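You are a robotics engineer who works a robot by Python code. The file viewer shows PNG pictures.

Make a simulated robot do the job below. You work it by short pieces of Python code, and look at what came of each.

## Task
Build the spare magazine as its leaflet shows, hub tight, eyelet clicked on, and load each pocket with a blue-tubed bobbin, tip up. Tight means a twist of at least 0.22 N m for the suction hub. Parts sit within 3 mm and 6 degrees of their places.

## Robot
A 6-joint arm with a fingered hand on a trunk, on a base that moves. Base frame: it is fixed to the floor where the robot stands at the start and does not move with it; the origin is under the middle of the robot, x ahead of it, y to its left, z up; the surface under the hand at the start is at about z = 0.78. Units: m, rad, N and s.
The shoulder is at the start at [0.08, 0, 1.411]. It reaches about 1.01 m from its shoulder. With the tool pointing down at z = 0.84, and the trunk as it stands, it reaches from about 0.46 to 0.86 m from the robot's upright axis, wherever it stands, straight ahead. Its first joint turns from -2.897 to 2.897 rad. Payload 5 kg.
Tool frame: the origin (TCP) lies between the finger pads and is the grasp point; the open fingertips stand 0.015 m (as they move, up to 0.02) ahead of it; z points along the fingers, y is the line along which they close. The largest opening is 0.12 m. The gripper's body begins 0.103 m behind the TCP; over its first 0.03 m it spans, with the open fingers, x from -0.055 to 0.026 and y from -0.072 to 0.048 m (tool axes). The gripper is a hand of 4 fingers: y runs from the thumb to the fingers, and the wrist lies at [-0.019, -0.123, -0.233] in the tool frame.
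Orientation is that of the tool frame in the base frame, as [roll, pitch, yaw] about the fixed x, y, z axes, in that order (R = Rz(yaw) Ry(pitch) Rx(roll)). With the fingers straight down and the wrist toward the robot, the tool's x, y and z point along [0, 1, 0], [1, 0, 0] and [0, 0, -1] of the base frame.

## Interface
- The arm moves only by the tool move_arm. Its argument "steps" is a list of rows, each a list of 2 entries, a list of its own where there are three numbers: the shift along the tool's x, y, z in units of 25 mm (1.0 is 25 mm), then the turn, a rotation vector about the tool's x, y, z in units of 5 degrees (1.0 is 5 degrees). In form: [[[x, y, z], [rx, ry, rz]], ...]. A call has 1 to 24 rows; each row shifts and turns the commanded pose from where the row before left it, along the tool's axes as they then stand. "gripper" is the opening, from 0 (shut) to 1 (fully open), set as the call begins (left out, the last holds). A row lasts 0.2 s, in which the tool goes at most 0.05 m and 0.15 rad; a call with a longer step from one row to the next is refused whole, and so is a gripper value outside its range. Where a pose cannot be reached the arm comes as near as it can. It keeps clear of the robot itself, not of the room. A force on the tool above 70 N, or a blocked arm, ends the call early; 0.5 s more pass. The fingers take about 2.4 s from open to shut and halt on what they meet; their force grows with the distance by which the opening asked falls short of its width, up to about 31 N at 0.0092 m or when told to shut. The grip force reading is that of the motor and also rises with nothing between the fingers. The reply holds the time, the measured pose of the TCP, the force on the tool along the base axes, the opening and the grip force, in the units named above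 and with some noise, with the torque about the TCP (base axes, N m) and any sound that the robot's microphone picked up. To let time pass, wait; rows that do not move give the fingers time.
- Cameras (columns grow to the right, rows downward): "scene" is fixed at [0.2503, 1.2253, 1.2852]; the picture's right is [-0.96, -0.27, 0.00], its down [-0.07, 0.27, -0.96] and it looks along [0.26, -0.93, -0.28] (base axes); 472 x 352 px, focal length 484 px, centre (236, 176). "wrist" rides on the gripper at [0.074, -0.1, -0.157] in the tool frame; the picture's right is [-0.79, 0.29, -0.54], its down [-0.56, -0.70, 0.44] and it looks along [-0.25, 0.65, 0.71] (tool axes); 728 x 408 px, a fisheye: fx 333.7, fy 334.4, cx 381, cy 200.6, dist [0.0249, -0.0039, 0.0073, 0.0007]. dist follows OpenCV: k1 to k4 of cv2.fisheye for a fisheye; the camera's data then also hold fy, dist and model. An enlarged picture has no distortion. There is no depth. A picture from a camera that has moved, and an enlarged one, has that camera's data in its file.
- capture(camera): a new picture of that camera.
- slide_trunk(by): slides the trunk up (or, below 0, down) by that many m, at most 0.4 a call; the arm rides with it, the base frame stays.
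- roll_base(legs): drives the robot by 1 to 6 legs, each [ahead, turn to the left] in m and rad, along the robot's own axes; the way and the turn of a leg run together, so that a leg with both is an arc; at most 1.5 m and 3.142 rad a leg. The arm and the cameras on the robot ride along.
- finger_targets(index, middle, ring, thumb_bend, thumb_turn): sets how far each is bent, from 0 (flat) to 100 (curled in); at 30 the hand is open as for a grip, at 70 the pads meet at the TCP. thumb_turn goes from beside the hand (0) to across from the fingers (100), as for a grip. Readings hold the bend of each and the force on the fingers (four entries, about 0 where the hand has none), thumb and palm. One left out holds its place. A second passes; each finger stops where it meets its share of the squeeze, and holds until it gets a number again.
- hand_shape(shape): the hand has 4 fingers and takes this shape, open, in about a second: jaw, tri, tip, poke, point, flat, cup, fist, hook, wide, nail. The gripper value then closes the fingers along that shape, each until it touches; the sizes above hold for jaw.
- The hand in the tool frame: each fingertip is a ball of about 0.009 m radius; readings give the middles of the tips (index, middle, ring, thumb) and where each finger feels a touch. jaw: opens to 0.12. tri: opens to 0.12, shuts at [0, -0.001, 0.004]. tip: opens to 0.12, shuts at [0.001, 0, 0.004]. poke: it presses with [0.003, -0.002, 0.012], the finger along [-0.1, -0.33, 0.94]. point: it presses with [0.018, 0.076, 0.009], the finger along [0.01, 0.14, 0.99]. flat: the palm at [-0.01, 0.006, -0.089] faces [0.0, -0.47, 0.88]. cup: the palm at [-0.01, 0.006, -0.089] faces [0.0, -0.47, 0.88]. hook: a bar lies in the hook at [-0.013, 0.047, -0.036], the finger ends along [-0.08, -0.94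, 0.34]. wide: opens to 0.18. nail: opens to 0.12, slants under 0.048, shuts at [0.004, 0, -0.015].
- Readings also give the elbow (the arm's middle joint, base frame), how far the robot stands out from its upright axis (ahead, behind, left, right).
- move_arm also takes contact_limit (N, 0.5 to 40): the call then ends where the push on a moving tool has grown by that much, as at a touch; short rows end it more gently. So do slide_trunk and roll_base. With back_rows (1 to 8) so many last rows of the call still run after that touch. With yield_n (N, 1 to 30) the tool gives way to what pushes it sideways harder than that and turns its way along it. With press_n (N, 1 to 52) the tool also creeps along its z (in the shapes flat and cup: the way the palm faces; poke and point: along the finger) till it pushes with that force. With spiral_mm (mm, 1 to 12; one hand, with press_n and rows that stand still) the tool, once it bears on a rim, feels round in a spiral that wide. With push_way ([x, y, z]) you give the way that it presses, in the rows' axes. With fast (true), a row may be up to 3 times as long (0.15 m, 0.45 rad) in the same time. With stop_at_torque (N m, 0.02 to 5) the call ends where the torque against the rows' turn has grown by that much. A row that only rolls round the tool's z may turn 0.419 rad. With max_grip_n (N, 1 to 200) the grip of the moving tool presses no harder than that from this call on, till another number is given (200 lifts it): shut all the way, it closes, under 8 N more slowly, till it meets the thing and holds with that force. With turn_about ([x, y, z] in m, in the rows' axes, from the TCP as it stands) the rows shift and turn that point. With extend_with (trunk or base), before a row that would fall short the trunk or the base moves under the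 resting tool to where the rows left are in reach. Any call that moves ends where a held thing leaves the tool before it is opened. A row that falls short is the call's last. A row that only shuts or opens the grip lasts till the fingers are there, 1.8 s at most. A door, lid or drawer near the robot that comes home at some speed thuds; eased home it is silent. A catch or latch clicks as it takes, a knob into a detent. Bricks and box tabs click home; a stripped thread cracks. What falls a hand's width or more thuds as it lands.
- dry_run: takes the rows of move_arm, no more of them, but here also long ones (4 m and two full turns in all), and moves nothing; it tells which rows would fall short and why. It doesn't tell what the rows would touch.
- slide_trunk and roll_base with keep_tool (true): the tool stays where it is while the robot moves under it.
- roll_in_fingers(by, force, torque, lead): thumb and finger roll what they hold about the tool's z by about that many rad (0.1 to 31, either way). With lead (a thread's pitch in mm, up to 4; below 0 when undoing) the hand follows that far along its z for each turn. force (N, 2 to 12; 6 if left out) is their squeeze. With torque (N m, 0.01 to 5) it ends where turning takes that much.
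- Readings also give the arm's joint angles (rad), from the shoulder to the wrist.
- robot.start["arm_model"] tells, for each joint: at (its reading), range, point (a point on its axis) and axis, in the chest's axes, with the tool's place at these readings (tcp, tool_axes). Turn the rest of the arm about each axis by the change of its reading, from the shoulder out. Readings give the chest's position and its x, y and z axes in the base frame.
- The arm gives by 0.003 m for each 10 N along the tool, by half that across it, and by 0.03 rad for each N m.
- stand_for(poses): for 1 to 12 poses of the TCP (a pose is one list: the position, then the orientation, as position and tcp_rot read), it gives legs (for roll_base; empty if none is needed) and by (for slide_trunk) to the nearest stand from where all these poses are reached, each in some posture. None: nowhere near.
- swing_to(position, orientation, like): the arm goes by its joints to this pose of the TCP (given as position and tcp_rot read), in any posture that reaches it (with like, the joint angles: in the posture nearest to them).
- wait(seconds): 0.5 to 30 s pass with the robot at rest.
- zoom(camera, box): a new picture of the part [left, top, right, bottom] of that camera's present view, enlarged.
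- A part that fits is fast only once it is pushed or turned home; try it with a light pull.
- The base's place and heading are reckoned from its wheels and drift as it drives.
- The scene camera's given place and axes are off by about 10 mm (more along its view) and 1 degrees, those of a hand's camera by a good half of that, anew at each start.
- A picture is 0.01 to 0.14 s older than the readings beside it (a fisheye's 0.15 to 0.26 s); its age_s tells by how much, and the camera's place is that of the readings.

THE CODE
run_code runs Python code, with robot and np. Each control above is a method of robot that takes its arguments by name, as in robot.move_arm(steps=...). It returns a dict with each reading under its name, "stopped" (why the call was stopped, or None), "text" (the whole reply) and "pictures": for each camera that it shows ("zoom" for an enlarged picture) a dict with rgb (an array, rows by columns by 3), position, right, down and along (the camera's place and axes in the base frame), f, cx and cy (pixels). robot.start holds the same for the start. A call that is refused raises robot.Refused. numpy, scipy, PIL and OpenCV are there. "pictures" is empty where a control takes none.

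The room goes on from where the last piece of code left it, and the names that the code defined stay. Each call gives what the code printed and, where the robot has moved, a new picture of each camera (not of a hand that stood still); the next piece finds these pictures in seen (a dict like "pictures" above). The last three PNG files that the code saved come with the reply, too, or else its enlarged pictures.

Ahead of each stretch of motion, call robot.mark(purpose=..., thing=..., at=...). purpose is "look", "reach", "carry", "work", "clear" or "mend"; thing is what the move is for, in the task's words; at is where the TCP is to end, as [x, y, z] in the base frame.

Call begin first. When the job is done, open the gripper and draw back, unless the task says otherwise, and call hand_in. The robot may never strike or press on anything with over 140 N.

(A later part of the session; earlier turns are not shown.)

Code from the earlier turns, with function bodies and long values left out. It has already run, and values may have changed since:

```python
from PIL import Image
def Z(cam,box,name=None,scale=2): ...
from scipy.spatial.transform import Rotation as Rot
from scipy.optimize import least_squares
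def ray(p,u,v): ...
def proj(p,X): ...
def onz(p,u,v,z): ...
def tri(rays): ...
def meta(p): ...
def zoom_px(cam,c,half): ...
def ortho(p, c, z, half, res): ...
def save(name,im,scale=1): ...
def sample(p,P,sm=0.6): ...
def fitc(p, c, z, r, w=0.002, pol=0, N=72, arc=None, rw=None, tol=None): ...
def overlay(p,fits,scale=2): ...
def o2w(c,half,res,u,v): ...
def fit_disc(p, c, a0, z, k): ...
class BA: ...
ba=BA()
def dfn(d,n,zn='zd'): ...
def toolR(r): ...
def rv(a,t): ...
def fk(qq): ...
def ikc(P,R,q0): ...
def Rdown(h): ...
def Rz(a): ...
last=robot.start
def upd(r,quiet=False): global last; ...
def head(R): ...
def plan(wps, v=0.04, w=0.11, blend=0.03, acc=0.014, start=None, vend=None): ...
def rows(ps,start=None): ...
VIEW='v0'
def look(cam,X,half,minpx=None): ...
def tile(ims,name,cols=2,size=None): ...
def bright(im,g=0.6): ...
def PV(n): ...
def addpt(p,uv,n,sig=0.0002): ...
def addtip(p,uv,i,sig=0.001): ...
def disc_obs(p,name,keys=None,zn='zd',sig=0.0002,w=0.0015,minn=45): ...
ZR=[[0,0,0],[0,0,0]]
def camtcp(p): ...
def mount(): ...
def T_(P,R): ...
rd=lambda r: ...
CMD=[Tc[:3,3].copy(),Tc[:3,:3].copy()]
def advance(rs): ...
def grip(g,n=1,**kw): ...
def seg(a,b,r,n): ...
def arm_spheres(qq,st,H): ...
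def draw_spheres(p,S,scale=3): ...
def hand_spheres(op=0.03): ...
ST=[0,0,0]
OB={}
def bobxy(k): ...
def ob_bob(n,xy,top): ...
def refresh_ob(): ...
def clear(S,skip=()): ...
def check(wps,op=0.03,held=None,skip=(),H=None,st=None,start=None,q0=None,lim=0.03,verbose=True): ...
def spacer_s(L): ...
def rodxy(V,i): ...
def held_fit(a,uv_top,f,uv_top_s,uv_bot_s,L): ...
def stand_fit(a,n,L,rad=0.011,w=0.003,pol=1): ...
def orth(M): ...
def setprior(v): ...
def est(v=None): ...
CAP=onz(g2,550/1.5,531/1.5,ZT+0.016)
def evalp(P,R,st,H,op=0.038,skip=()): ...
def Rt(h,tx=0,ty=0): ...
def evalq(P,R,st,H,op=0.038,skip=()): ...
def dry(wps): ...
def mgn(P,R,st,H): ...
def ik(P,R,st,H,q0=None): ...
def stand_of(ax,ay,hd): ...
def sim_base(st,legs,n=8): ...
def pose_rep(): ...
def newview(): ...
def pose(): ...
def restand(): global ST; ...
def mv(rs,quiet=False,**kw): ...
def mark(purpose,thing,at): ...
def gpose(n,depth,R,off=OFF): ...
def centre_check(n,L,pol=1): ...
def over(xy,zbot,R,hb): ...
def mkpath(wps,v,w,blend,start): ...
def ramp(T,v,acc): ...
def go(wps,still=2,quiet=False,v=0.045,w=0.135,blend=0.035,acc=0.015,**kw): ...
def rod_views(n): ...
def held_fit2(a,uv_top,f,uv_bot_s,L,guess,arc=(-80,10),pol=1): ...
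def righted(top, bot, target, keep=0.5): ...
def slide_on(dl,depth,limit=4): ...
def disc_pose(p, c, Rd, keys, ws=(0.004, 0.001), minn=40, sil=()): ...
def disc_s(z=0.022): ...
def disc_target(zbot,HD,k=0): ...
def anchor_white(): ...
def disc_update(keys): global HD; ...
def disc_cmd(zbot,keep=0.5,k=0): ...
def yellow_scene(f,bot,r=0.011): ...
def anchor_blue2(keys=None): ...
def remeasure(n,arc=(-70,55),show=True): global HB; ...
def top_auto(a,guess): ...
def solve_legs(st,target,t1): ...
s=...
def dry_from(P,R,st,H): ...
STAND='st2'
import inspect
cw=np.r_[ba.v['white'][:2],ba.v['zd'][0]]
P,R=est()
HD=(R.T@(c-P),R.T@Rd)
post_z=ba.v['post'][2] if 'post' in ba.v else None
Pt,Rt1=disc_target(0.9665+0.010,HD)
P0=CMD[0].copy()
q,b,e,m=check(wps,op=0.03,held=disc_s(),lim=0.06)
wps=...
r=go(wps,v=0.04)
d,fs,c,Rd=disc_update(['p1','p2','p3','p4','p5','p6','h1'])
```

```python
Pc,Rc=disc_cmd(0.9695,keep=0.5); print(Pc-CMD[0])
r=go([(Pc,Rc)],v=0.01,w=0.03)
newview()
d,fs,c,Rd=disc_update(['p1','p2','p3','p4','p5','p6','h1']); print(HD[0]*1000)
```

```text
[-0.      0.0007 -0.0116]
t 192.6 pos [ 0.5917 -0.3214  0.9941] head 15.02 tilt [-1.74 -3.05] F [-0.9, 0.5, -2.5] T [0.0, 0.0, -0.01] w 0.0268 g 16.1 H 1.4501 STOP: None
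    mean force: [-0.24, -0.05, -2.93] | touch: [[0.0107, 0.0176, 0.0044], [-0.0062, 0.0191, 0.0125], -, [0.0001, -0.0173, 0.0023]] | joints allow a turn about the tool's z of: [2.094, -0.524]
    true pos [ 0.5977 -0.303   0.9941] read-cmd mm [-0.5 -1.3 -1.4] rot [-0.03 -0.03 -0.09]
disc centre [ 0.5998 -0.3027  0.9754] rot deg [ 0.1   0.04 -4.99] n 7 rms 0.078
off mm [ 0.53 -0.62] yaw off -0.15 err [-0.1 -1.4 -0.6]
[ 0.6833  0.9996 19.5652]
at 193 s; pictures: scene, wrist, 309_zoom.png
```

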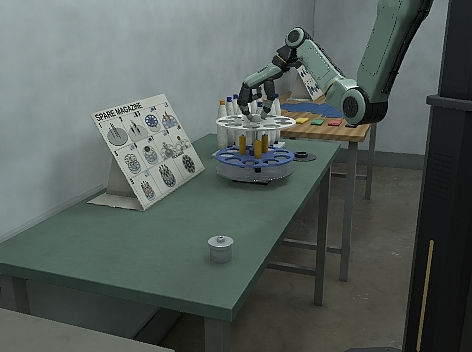

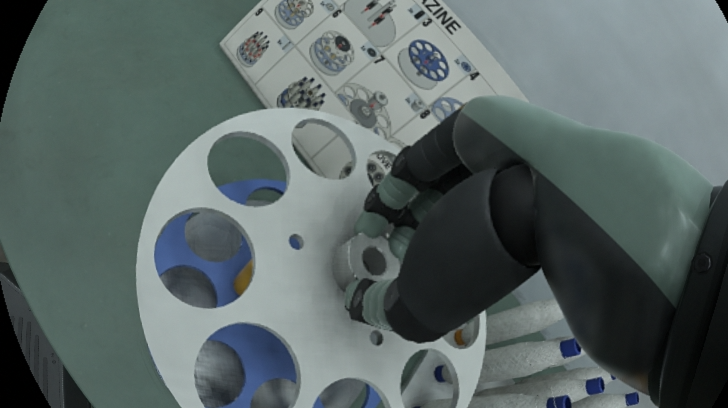

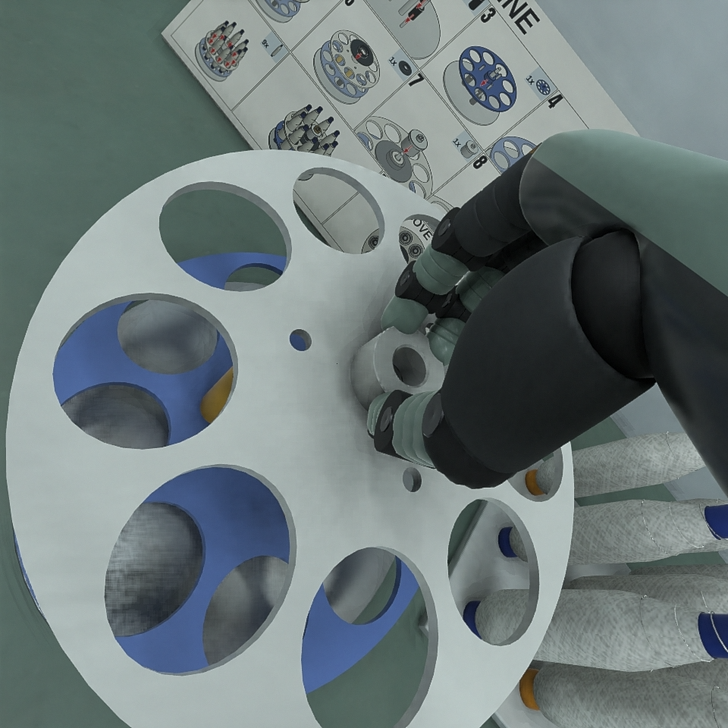

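```python
Pc,Rc=disc_cmd(0.932,keep=0.8); print(Pc-CMD[0])
dl=Pc-CMD[0]
r=go([(CMD[0]+[dl[0],dl[1],-0.012],Rc),(Pc,Rc)],v=0.005,w=0.03,blend=0.003,contact_limit=4)
newview()
d,fs,c,Rd=disc_update(['p1','p2','p3','p4','p5','p6','h1']); print(HD[0]*1000)
```

```text
[-0.0006  0.0004 -0.0375]
t 194.6 pos [ 0.5905 -0.3208  0.9707] head 14.96 tilt [-1.74 -3.05] F [0.0, -0.3, -2.3] T [0.0, 0.01, 0.03] w 0.0252 g 15.8 H 1.4501 STOP: stopped in row 7: the force on the tool changed by as much as was asked; the commanded pose now lies on the row's line, as far along as the tool got
    touch: [[0.0106, 0.0181, 0.0046], [-0.007, 0.0184, 0.0133], -, [0.0008, -0.0175, 0.0047]] | joints allow a turn about the tool's z of: [2.269, -0.698] | stopped in row 7: the force on the tool changed by as much as was asked; the commanded pose now lies on the row's line, as far along as the tool got
    true pos [ 0.5965 -0.3024  0.9707] read-cmd mm [0. 0. 0.] rot [0. 0. 0.]
STOPPED stopped in row 7: the force on the tool changed by as much as was asked; the commanded pose now lies on the row's line, as far along as the tool got
disc centre [ 0.5985 -0.3009  0.9507] rot deg [ 0.56 -0.91 -6.45] n 7 rms 0.071
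off mm [-0.71  1.22] yaw off -1.6 err [0.5 0.4 0.1]
[ 1.4743  0.9196 20.1549]
at 195 s; pictures: scene, wrist, 313_zoom.png
```

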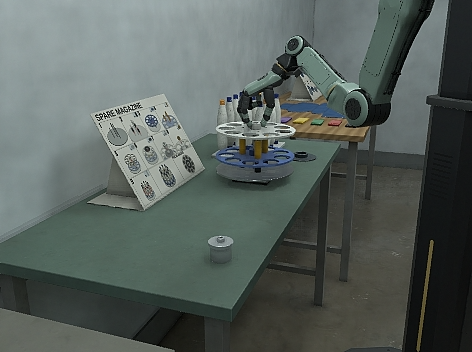

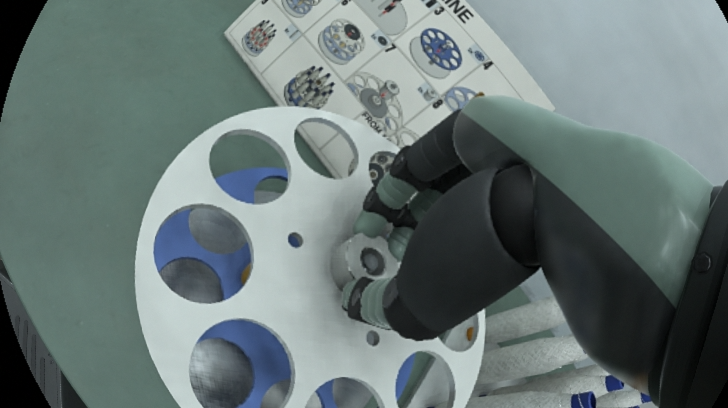

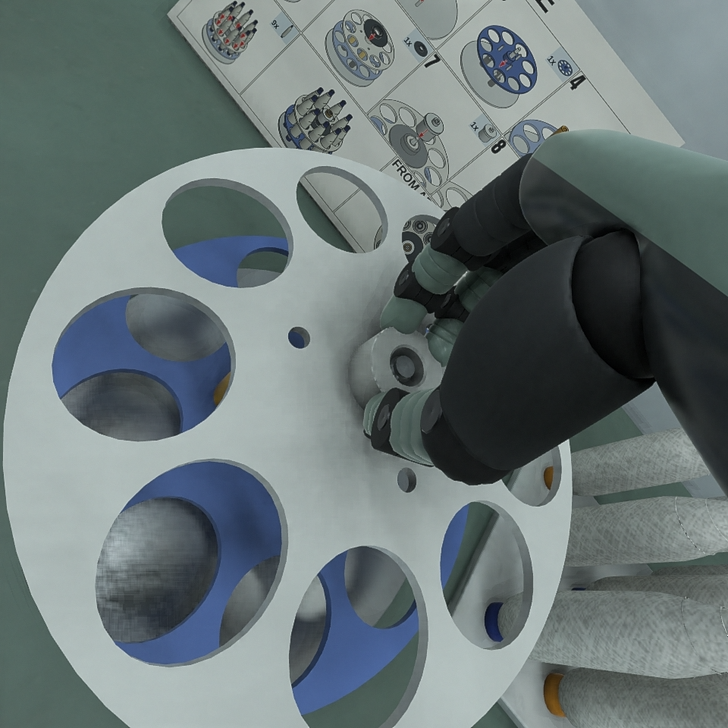

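```python
print(last['fingertips'],last['finger forces'])
Pc,Rc=disc_cmd(0.932,keep=0.0); print(Pc-CMD[0])
dl=Pc-CMD[0]
r=go([(CMD[0]+[dl[0]*0.8,dl[1]*0.8,-0.004],Rc),(Pc-[dl[0]*0.2,dl[1]*0.2,0],Rc)],v=0.004,w=0.02,blend=0.002,contact_limit=5)
newview()
d,fs,c,Rd=disc_update(['p1','p2','p3','p4','p5','p6','h1']); print(HD[0]*1000)
```

```text
[[0.0125, 0.0215, 0.0037], [-0.0124, 0.0209, 0.0044], [-0.0332, -0.0046, -0.0782], [-0.0005, -0.0225, 0.0034]] [5.8, 7.5, 0.0, 0.0, 12.4, 0.0]
[ 0.0016 -0.0007 -0.0125]
t 195.9 pos [ 0.5911 -0.3205  0.9588] head 16.87 tilt [-2.35 -2.12] F [0.3, -0.8, -2.6] T [0.06, -0.01, 0.02] w 0.0252 g 16.2 H 1.4501 STOP: None
    mean force: [0.42, 0.11, -2.54] | touch: [[0.0102, 0.0186, 0.0036], [-0.0073, 0.0182, 0.0122], -, [0.0008, -0.017, 0.0033]] | joints allow a turn about the tool's z of: [2.269, -0.698]
    true pos [ 0.597  -0.3021  0.9588] read-cmd mm [-0.7  0.8  0.6] rot [-0.19  0.05  0.29]
disc centre [ 0.5989 -0.3011  0.9388] rot deg [ 0.08  0.41 -4.77] n 7 rms 0.074
off mm [-0.32  1.03] yaw off 0.07 err [0.1 0.8 0.7]
[ 1.6906  0.8319 20.1206]
at 196 s; pictures: scene, wrist, 317_zoom.png
```

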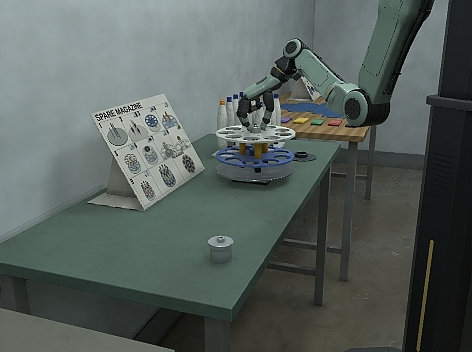

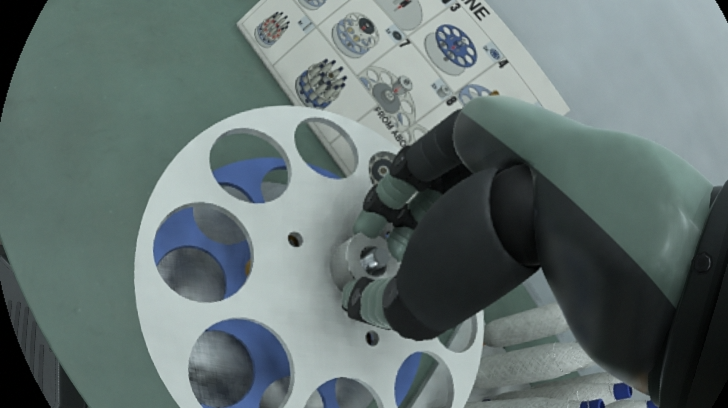

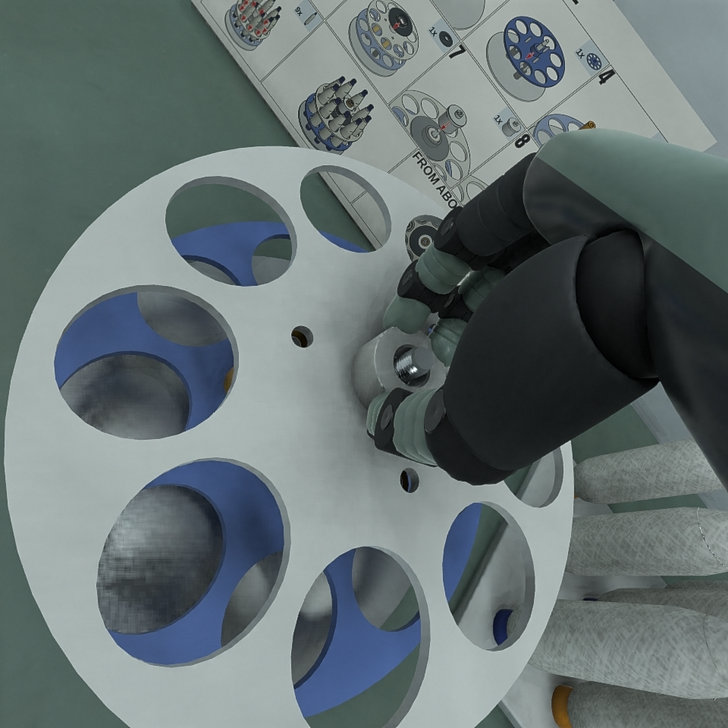

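```python
Pc,Rc=disc_cmd(0.920,keep=0.5); print(Pc-CMD[0])
dl=Pc-CMD[0]
mark('carry','white disc',Pc+[0,0,0.003])
r=go([(CMD[0]+[dl[0],dl[1]-0.0003,-0.003],Rc),(Pc+[0,-0.0003,0],Rc)],v=0.003,w=0.02,blend=0.002,contact_limit=5)
newview()
d,fs,c,Rd=disc_update(['p1','p2','p3','p4','p5','p6','h1']); print(HD[0]*1000)
```

```text
[ 0.0003 -0.0006 -0.0124]
t 197.8 pos [ 0.5931 -0.3194  0.949 ] head 16.74 tilt [-2.25 -2.86] F [0.6, 0.2, -2.3] T [0.01, -0.03, -0.06] w 0.0252 g 16.0 H 1.45 STOP: stopped in row 7: the force on the tool changed by as much as was asked; the commanded pose now lies on the row's line, as far along as the tool got
    mean force: [2.64, 1.89, 1.97] | touch: [[0.0098, 0.0173, 0.0042], [-0.0068, 0.0178, 0.0126], -, [0.0005, -0.0175, 0.0034]] | joints allow a turn about the tool's z of: [2.443, -0.698] | stopped in row 7: the force on the tool changed by as much as was asked; the commanded pose now lies on the row's line, as far along as the tool got
    true pos [ 0.599  -0.3009  0.949 ] read-cmd mm [0. 0. 0.] rot [0. 0. 0.]
STOPPED stopped in row 7: the force on the tool changed by as much as was asked; the commanded pose now lies on the row's line, as far along as the tool got
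disc centre [ 0.5999 -0.3008  0.9288] rot deg [ 0.02 -0.   -4.54] n 7 rms 0.074
off mm [0.66 1.3 ] yaw off 0.3 err [-0.5 -0.8 -0.1]
[ 1.562   0.8723 20.1101]
at 198 s; pictures: scene, wrist, 321_zoom.png
```

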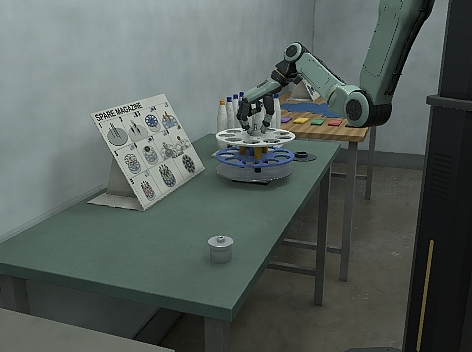

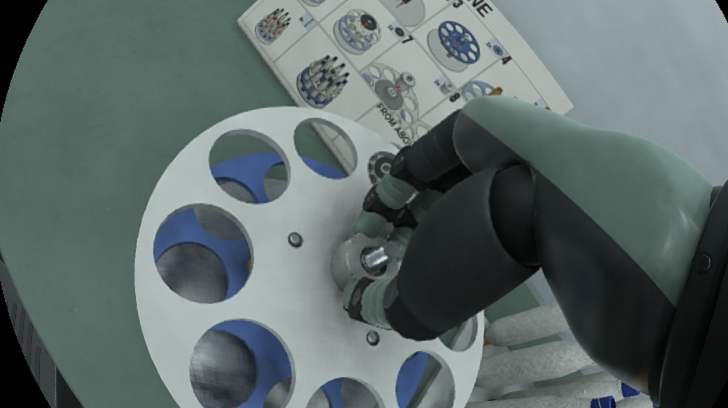

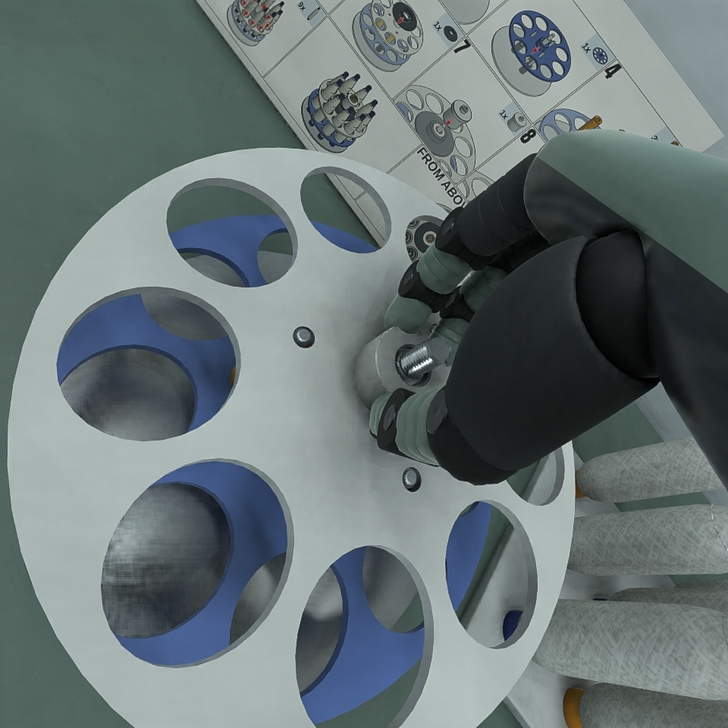

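```python
ba.var('white2',np.r_[c[:2],np.radians(-4.54)],[0.003,0.003,0.03]); ba.var('zd3',[0.9288],[0.002])
n=disc_obs(d,'white2',keys=['p1','p2','p3','p4','p5','p6'],zn='zd3',w=0.002,minn=50,sig=0.00025); print(len(n))
ba.solve(8); print(ba.v['white2'],ba.v['zd3'])
print(CAP)
s=look('s',np.r_[CAP[:2],0.79],0.09); save(bright(s['rgb']),'capS.png') if True else None
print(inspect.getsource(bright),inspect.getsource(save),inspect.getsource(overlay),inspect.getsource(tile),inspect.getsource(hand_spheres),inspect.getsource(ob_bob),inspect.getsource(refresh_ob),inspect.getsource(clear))
```

```text
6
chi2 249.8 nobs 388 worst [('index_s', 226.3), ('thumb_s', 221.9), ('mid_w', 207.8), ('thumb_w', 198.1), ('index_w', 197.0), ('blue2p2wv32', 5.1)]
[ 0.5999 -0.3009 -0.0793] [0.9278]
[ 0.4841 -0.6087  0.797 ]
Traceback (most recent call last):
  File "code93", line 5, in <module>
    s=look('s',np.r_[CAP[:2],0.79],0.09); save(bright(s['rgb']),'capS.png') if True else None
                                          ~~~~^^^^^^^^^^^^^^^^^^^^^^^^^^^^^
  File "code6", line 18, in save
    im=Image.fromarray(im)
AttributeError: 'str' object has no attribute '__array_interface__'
at 198 s; pictures: 323_zoom.png
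```

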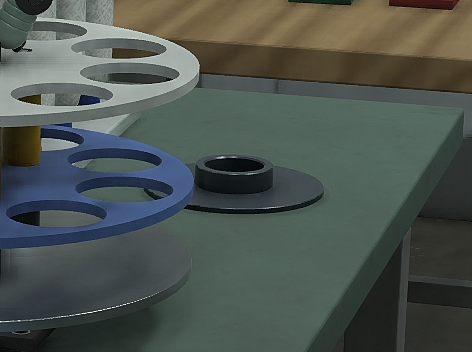

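```python
s=look('s',np.r_[CAP[:2],0.79],0.065,minpx=20)
im=Image.fromarray(s['rgb']).resize((s['rgb'].shape[1]*2,s['rgb'].shape[0]*2),Image.BICUBIC); a=np.array(im).astype(float); a=(255*(a/255)**0.6).astype(np.uint8); Image.fromarray(a).save('capS.png'); print(s['rgb'].shape,s['f'])
```

```text
(352, 472, 3) 4255.3
at 198 s; pictures: capS.png
```

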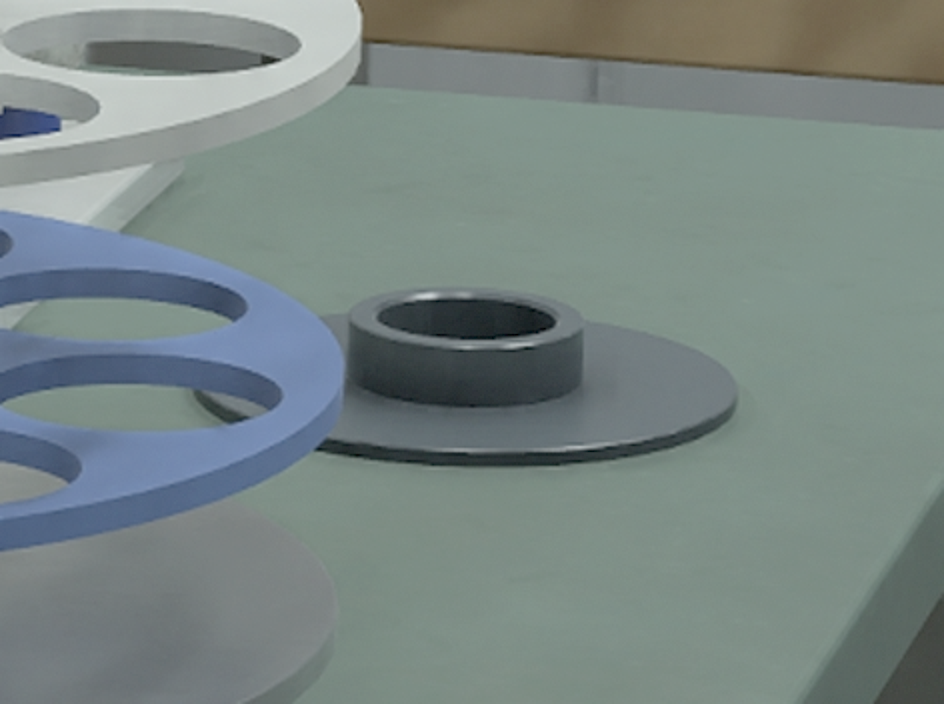

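```python
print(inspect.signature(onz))
cp=onz(s,(466.5/2,319.5/2),0.7975); print(cp); CAP=np.array(cp)
m=ba.v['mag'][:2]
OB['whitedisc']=[(*m,0.923,0.929,0.13),(*m,0.929,0.949,0.019)]
OB['cap']=[(*CAP[:2],0.781,0.784,0.062),(*CAP[:2],0.784,0.7975,0.0265)]
P0=CMD[0].copy()
for h in (-30,-50,-65):
    Rc=Rdown(h)
    wps=[(P0+[0,0,0.05],None),(np.array([0.50,-0.52,0.99]),Rc),(np.r_[CAP[:2],0.93],Rc),(np.r_[CAP[:2],0.80],Rc)]
    print(h); check(wps,op=0.072,lim=0.04)
    # place
    print(' place',mgn(np.r_[m,0.95],Rc,ST,1.45))
```

```text
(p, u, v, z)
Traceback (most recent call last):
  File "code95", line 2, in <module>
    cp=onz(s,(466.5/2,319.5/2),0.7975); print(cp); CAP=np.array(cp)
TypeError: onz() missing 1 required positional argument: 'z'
at 198 s; pictures: none, as the robot has not moved
```

```python
cp=onz(s,466.5/2,319.5/2,0.7975); print(cp); CAP=np.array(cp)
m=ba.v['mag'][:2]
OB['whitedisc']=[(*m,0.923,0.929,0.13),(*m,0.929,0.949,0.019)]
OB['cap']=[(*CAP[:2],0.781,0.784,0.062),(*CAP[:2],0.784,0.7975,0.0265)]
P0=CMD[0].copy()
for h in (-30,-50,-65):
    Rc=Rdown(h)
    wps=[(P0+[0,0,0.05],None),(np.array([0.50,-0.52,0.99]),Rc),(np.r_[CAP[:2],0.93],Rc),(np.r_[CAP[:2],0.80],Rc)]
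    print(h); check(wps,op=0.072,lim=0.04)
    print(' place',mgn(np.r_[m,0.95],Rc,ST,1.45))
```

```text
[ 0.4846 -0.6033  0.7975]
-30
ik err 0.0000 margin 0.27 q_end [ 0.48  0.52  0.    0.92  0.48 -0.97 -0.86] {'cap': 0, 'table': 3, 'whitedisc': 14, 'rodA': 16, 'yA': 21, 'post': 23, 'yC': 25, 'rodC': 25}
 place 0.37548517428355244
-50
ik err 0.0001 margin 0.27 q_end [ 0.42  0.43  0.    1.06  0.21 -0.88 -0.35] {'cap': 0, 'table': 3, 'whitedisc': 14, 'rodA': 16, 'yA': 21, 'post': 25, 'yC': 25, 'rodC': 25}
 place 0.3731019217333818
-65
ik err 0.0001 margin 0.28 q_end [ 0.36  0.41  0.    1.11 -0.04 -0.87  0.07] {'cap': 0, 'table': 3, 'whitedisc': 14, 'rodA': 16, 'yA': 22, 'rodC': 25, 'yC': 25, 'post': 25}
 place 0.4004122742487421
at 198 s; pictures: none, as the robot has not moved
```

```python
Rc=Rdown(-30)
mark('clear','white disc',P0+[0,0,0.05])
r=mv([ZR]*2,gripper=0.62,quiet=True); print(r['gripper_width'])
mark('reach','cap',np.r_[CAP[:2],0.80])
wps=[(P0+[0,0,0.055],Rt(14)),(np.array([0.50,-0.52,0.99]),Rc),(np.r_[CAP[:2],0.92],Rc),(np.r_[CAP[:2],0.845],Rc)]
r=go(wps,gripper=0.62)
newview()
d=look('w',np.r_[CAP[:2],0.79],0.08)
f1=fitc(d,CAP[:2],0.7975,0.0203,w=0.006,rw=0.001); f2=fitc(d,CAP[:2],0.784,0.0615,w=0.006,rw=0.002)
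for f in (f1,f2): print(f['c'],f['r'],f['rms'],f['n'])
save('ov.png',bright(overlay(d,[f1,f2],1)))
```

```text
0.0744
t 203.1 pos [ 0.4725 -0.6221  0.8425] head -30.76 tilt [ 0.02 -0.19] F [-0.2, 0.3, 0.5] T [0.0, -0.04, -0.04] w 0.0745 g 0.1 H 1.4501 STOP: None
    mean force: [0.1, -0.26, -0.23] | joints allow a turn about the tool's z of: [2.094, -0.698]
    true pos [ 0.4834 -0.6056  0.8425] read-cmd mm [-1.2 -2.3 -2.5] rot [ 0.03 -0.19  0.19]
[ 0.485  -0.6046] 0.01981220785854071 9.635658290930626e-05 50
[ 0.4849 -0.6051] 0.05931498311048526 0.00011232859272109067 39
at 203 s; pictures: scene, wrist, ov.png
```

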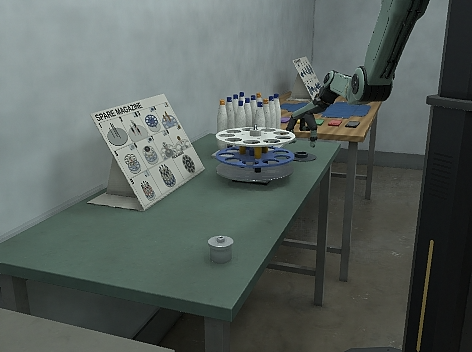

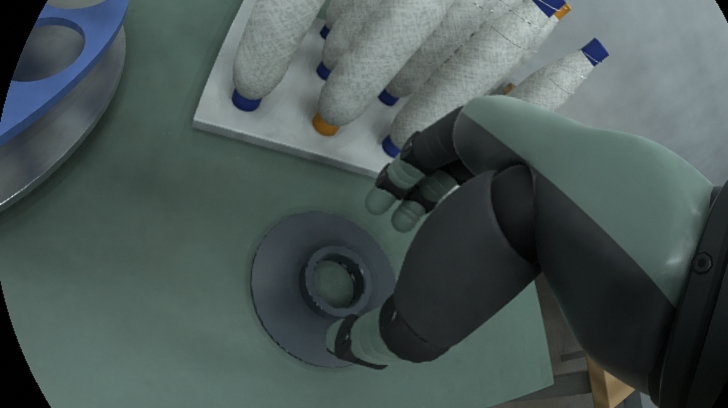

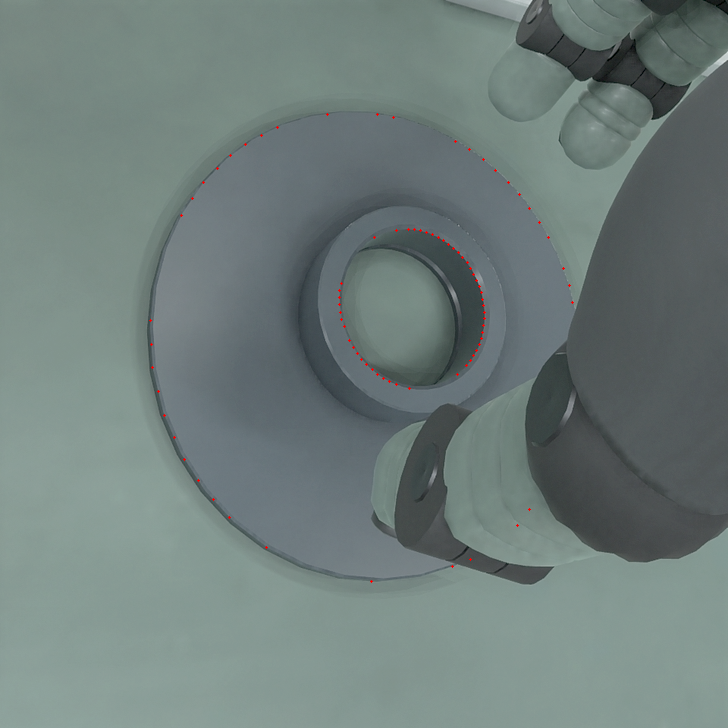

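```python
print(est()[0],CMD[0])
a=zoom_px('wrist',(250,95),40); b=zoom_px('wrist',(345,110),60); c2=zoom_px('wrist',(560,50),60)
pa=ba.cam(dict(a,cam='w',view=VIEW,stand=STAND)); pb=ba.cam(dict(b,cam='w',view=VIEW,stand=STAND)); pc2=ba.cam(dict(c2,cam='w',view=VIEW,stand=STAND))
save('a.png',bright(a['rgb'],0.7)); save('b.png',bright(b['rgb'],0.7)); save('c.png',bright(c2['rgb'],0.7))
```

```text
[ 0.4835 -0.6056  0.8424] [ 0.4846 -0.6033  0.845 ]
at 203 s; pictures: a.png, b.png, c.png
```

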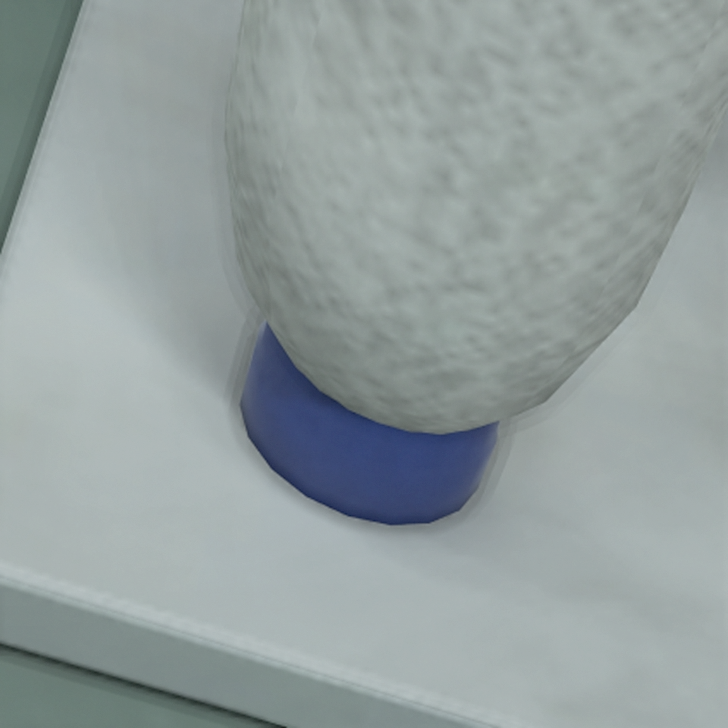

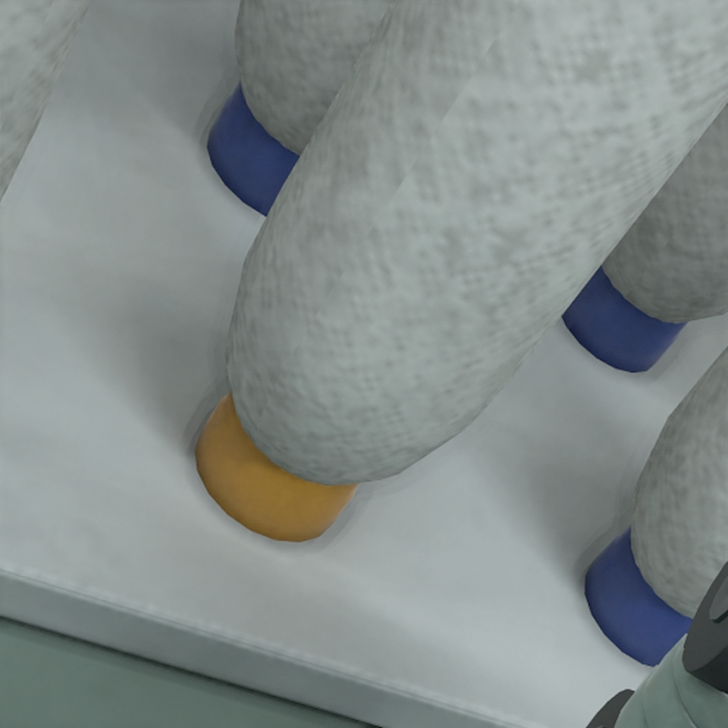

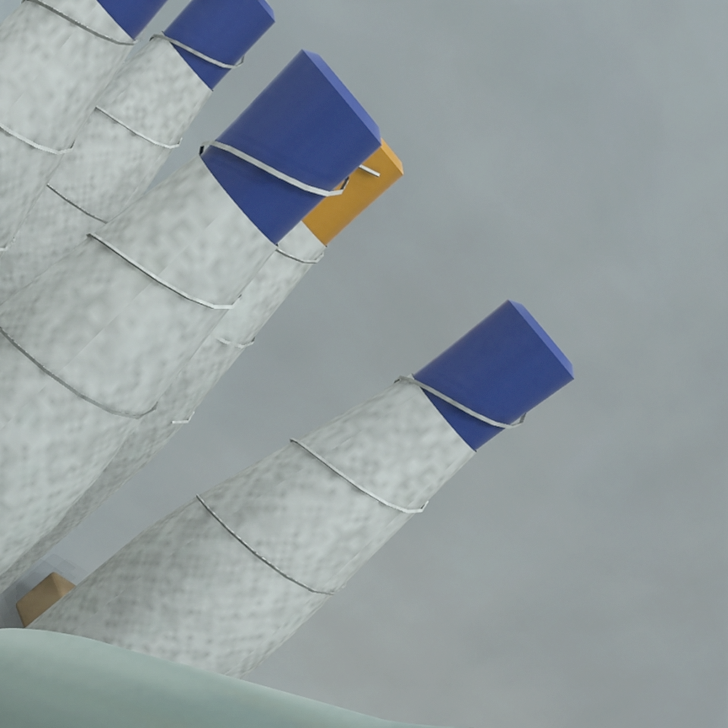

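```python
addpt(pc2,(542,339),'bob32',0.0004); addpt(pc2,(342,95),'bob22',0.0004)
VCAP=(pa,pb,pc2)
print(last['fingertips'])
CAP=np.array([0.4850,-0.6048,0.7975])
P,R=est(); err=P-CMD[0]
Pt=np.r_[CAP[:2],0.7995]-Rc@np.array([-0.0003,0.0003,0])-0.5*err
r=go([(Pt,Rc)],v=0.015,acc=0.006)
newview(); P,R=est()
d=look('w',np.r_[CAP[:2],0.79],0.07)
f1=fitc(d,CAP[:2],0.7975,0.0198,w=0.003,rw=0.0005); f2=fitc(d,CAP[:2],0.784,0.0595,w=0.003,rw=0.001)
for f in (f1,f2): print(f['c'],f['r'],f['rms'],f['n'],'in tool',(R.T@(np.r_[f['c'],f['z']]-P)*1000).round(1))
save('ov.png',bright(overlay(d,[f1,f2],1))); print(P,last['fingertips'])
```

```text
[[0.0106, 0.0453, 0.005], [-0.0106, 0.0457, 0.0052], [-0.0338, -0.0073, -0.0667], [-0.0002, -0.048, 0.0043]]
t 204.8 pos [ 0.4735 -0.6213  0.8017] head -30.76 tilt [ 0.02 -0.19] F [0.3, -0.3, 0.3] T [-0.02, 0.01, 0.02] w 0.0745 g 0.1 H 1.4501 STOP: None
    mean force: [-0.42, -0.04, -0.02] | joints allow a turn about the tool's z of: [1.745, -0.349]
    true pos [ 0.4844 -0.6048  0.8017] read-cmd mm [-1.1 -1.5  0.9] rot [ 0.03 -0.19  0.19]
[ 0.4848 -0.6047] 0.019652995261089715 3.385764744036912e-05 40 in tool [ 0.4 -0.   3.3]
[ 0.484 -0.603] 0.058723135918565414 5.3560863050310745e-05 28 in tool [ 1.5 -1.7 16.8]
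[ 0.4846 -0.6051  0.8008] [[0.0106, 0.0453, 0.005], [-0.0106, 0.0457, 0.0052], [-0.0338, -0.0073, -0.0667], [-0.0002, -0.048, 0.0043]]
at 205 s; pictures: scene, wrist, ov.png
```

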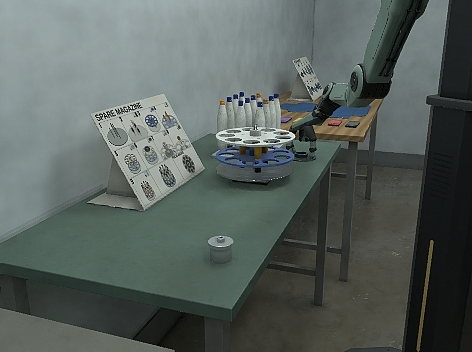

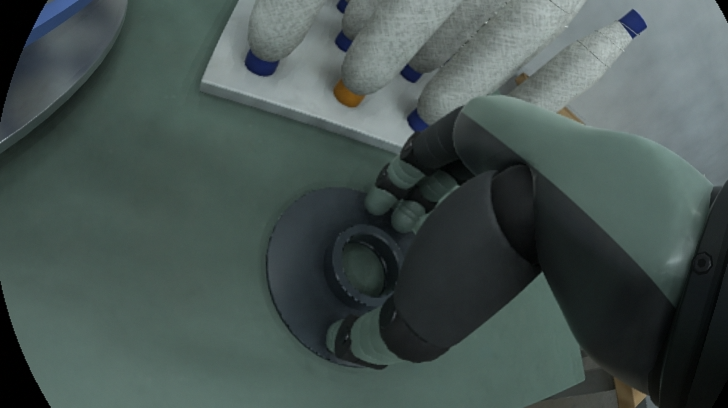

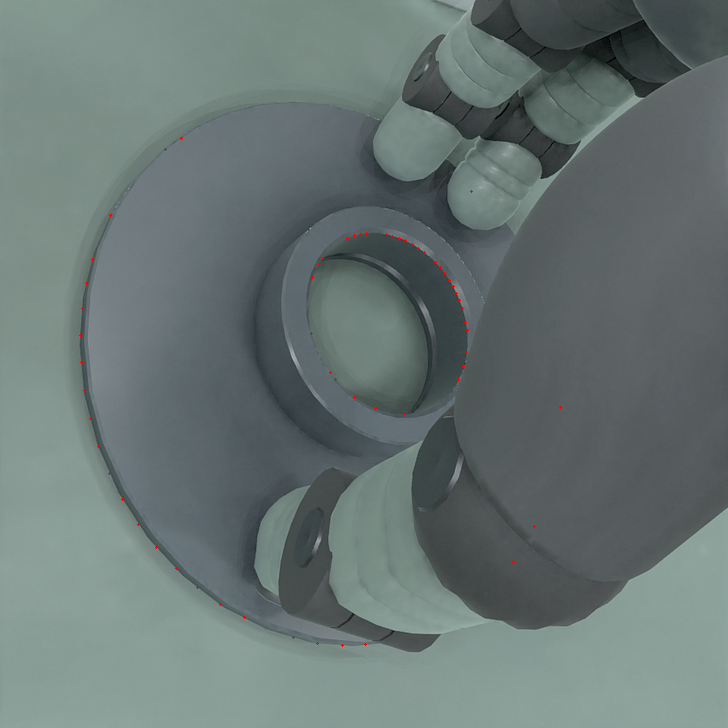

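```python
r=mv([[[0,0,0.0019/0.025],[0,0,0]]]+[ZR]*6,gripper=0.0,max_grip_n=12)
print(r['fingertips'],r['finger forces'])
newview(); P,R=est()
d=look('w',np.r_[CAP[:2],0.79],0.07)
f1=fitc(d,CAP[:2],0.7975,0.0198,w=0.003,rw=0.0005)
for f in (f1,): print(f['c'],f['r'],f['rms'],f['n'],'in tool',(R.T@(np.r_[f['c'],f['z']]-P)*1000).round(1))
save('ov.png',bright(overlay(d,[f1],1))); print(P); capref=d
```

```text
t 206.7 pos [ 0.4731 -0.6218  0.7994] head -30.76 tilt [ 0.08 -0.09] F [1.1, -0.6, 1.6] T [0.07, 0.07, 0.02] w 0.0443 g 11.9 H 1.4501 STOP: None
    mean force: [0.19, -0.08, 1.29] | touch: [[0.0093, 0.0239, 0.0056], [-0.0091, 0.0232, 0.0047], -, [0.0012, -0.0295, 0.0056]] | joints allow a turn about the tool's z of: [1.745, -0.349]
    true pos [ 0.484  -0.6053  0.7994] read-cmd mm [-1.4 -2.   0.5] rot [ 0.08 -0.09  0.19]
[[0.0113, 0.0302, 0.0054], [-0.0103, 0.029, 0.0048], [-0.0325, -0.0084, -0.0693], [0.0009, -0.0337, 0.0043]] [5.3, 6.1, 0.1, 0.0, 12.4, 0.1]
[ 0.4829 -0.6035] 0.019582855103686386 3.4617698299560324e-05 37 in tool [ 0.6 -1.9  1.9]
[ 0.4843 -0.605   0.7994]
at 207 s; pictures: scene, wrist, ov.png
```

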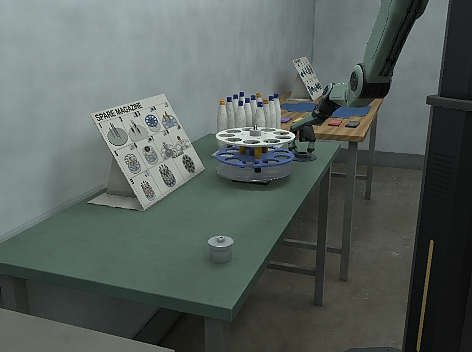

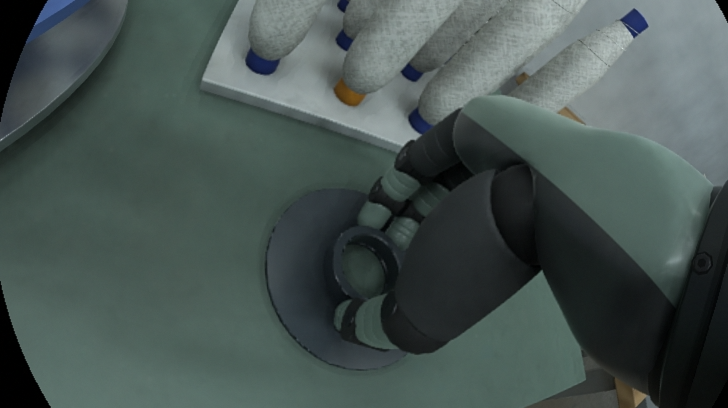

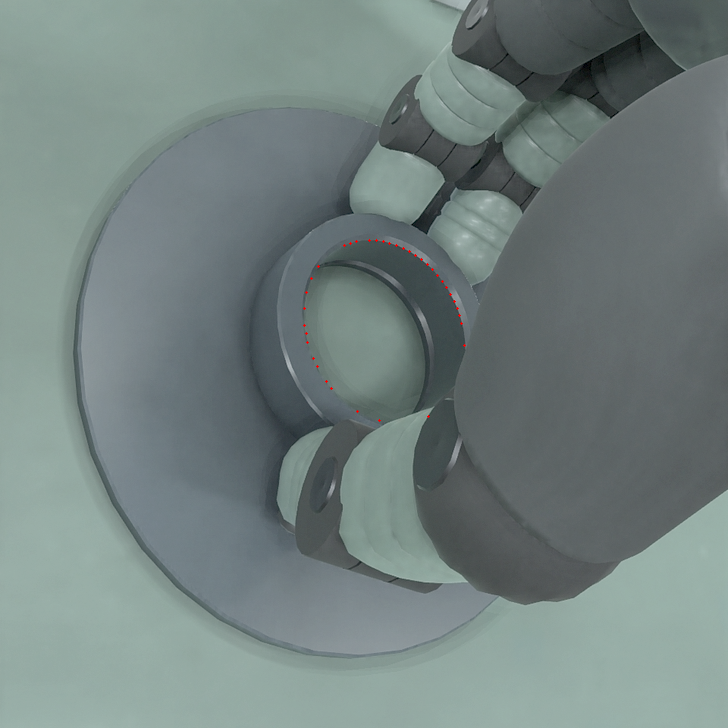

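```python
HC=R.T@(np.r_[f1['c'],0.7975]-P); RC0=R.copy(); print(HC)
m2=ba.v['white2'][:2]; print(m2, ba.v['mag'])
Rp=Rdown(-20)
Pt=np.r_[m2,0.9665+0.0165+0.012]-Rp@HC
P0=CMD[0].copy()
wps=[(P0+[0,0,0.06],None),(np.array([0.50,-0.56,0.985]),None),(Pt+[-0.01,-0.03,0.022],Rp),(Pt,Rp)]
caps=np.array([[0.055*np.cos(t),0.055*np.sin(t),0.016,0.005] for t in np.linspace(0,2*np.pi,16,endpoint=False)])
check(wps,op=0.045,held=caps,skip=('cap',),lim=0.04)
mark('carry','cap',np.r_[m2,0.9475])
r=go(wps)
newview(); P,R=est(); print(P-CMD[0])
cc=P+R@HC
d=look('w',cc-[0,0,0.007],0.07)
f1=fitc(d,cc[:2],cc[2],0.0196,w=0.002,rw=0.0005)
for f in (f1,): print(f['c'],f['r'],f['rms'],f['n'],'in tool',(R.T@(np.r_[f['c'],f['z']]-P)*1000).round(1))
save('ov.png',bright(overlay(d,[f1],1)))
```

```text
[ 0.0006 -0.0019  0.0019]
[ 0.5999 -0.3009] [ 0.5992 -0.3021 -0.0845]
ik err 0.0001 margin 0.35 q_end [-0.05  0.17  0.    2.05  0.19 -1.6  -0.25] {'table': 7, 'post': 23, 'whitedisc': 34}
t 210.0 pos [ 0.5965 -0.3213  0.9958] head -20.90 tilt [-0.16 -0.1 ] F [0.3, 0.3, -1.1] T [-0.02, 0.02, -0.01] w 0.0433 g 11.5 H 1.4501 STOP: None
    mean force: [-0.4, -0.31, -0.92] | touch: [[0.0086, 0.0233, 0.0051], [-0.0084, 0.0229, 0.004], -, [-0.0003, -0.0268, 0.0043]] | joints allow a turn about the tool's z of: [1.396, -1.222]
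    true pos [ 0.6024 -0.3028  0.9958] read-cmd mm [ 0.9 -0.8 -1.1] rot [-0.16 -0.1   0.04]
[ 0.0011 -0.0015 -0.0008]
[ 0.6006 -0.3026] 0.020037183653837845 6.320211454619772e-05 42 in tool [ 0.2 -2.3  1.9]
at 210 s; pictures: scene, wrist, ov.png
```

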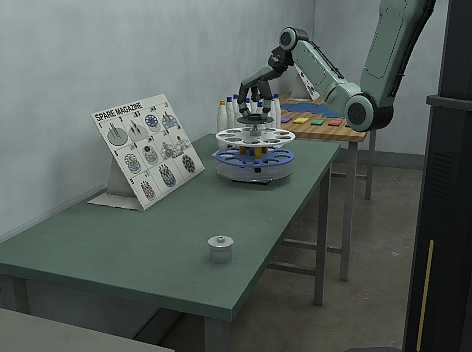

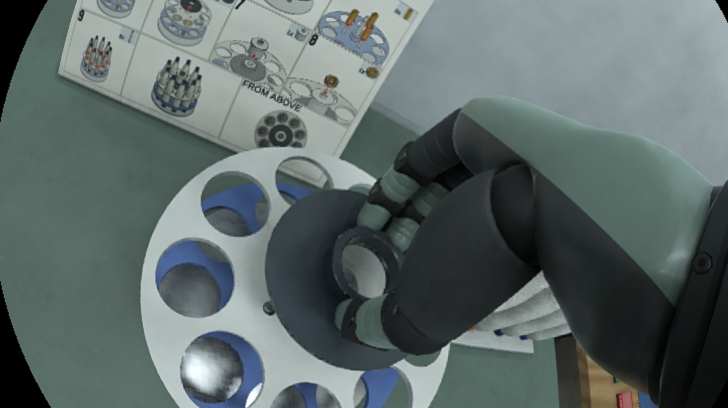

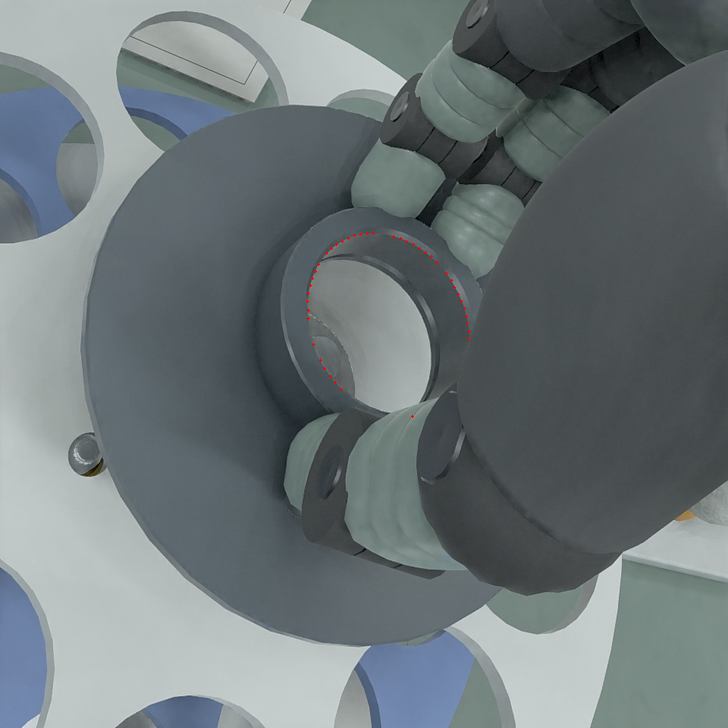

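```python
def anchor_white2(keys=None,minn=55):
    d=look('w',np.r_[ba.v['white2'][:2],0.9285],0.13); return len(disc_obs(d,'white2',keys=keys or ['p%d'%i for i in range(9)],zn='zd3',w=0.003,minn=minn,sig=0.00025))
print(anchor_white2()); ba.solve(6); P,R=est(); print(P-CMD[0])
def ring_pose(p,c,Rd,circles,ws=(0.003,0.001),minn=12):
    # circles: (z,r,arc relative to the camera's azimuth,pol)
    p=ba.cam(p) if 'raw' in p else p
    for w in ws:
        pl=dict(p); pl.update(position=Rd.T@(p['position']-c),right=Rd.T@p['right'],down=Rd.T@p['down'],along=Rd.T@p['along']); pl.pop('_g',None); E=[]; fs=[]
        az=np.degrees(np.arctan2(pl['position'][1],pl['position'][0]))
        for z,r,arc,pol in circles:
            f=fitc(pl,np.zeros(2),z,r,w=w,rw=0.0004,pol=pol,arc=None if arc is None else (az+arc[0],az+arc[1]))
            if f and f['n']>=minn: E.append((f['uv'],z,r)); fs.append(f)
        def res(x):
            R2=Rd@Rot.from_rotvec(np.r_[x[3:5],0]).as_matrix(); o=R2.T@(p['position']-c-x[:3]); out=[]
            for uv,z,r in E:
                D=(p['along']+((uv[:,:1]-p['cx'])*p['right']+(uv[:,1:]-p['cy'])*p['down'])/p['f'])@R2
                out.append(np.linalg.norm((o+D*((z-o[2])/D[:,2:]))[:,:2],axis=1)-r)
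            return np.concatenate(out)/1e-4
        s=least_squares(res,np.zeros(5),loss='cauchy',x_scale=1e-3); c=c+s.x[:3]; Rd=Rd@Rot.from_rotvec(np.r_[s.x[3:5],0]).as_matrix()
    print('ring centre',c,'axis tilt deg (x,y)',np.degrees(Rd[:2,2]).round(2),[(round(f['r']*1000,2),f['n']) for f in fs],'rms',round(np.sqrt(np.mean(s.fun**2))*0.1,3))
    return c,Rd,fs
CC=[(0,0.0199,(65,295),0),(-0.0135,0.0598,(62,200),1),(-0.0135,0.0598,(-120,-62),1),(-0.0165,0.0598,(-60,60),1)]
c0,R0_,fs0=ring_pose(capref,np.array([0.4829,-0.6035,0.7975]),np.eye(3),CC)
c1,R1_,fs1=ring_pose(d,P+R@HC,np.eye(3),CC)
tile([bright(overlay(capref,fs0,1)),bright(overlay(d,fs1,1))],'ov.png')
```

```text
4
chi2 254.8 nobs 394 worst [('index_w', 360.6), ('mid_w', 351.1), ('index_s', 293.4), ('thumb_s', 272.0), ('thumb_w', 259.8), ('blue2p2wv32', 5.1)]
[ 0.0008 -0.0012 -0.0005]
ring centre [ 0.4828 -0.6042  0.7966] axis tilt deg (x,y) [-0.3  -0.14] [(np.float64(19.64), 45), (np.float64(59.91), 31), (np.float64(59.04), 60), (np.float64(60.08), 62)] rms 0.117
ring centre [ 0.6009 -0.3025  0.9938] axis tilt deg (x,y) [0.55 2.08] [(np.float64(19.68), 43), (np.float64(59.88), 35), (np.float64(61.41), 64), (np.float64(59.81), 49)] rms 0.111
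at 210 s; pictures: ov.png
```

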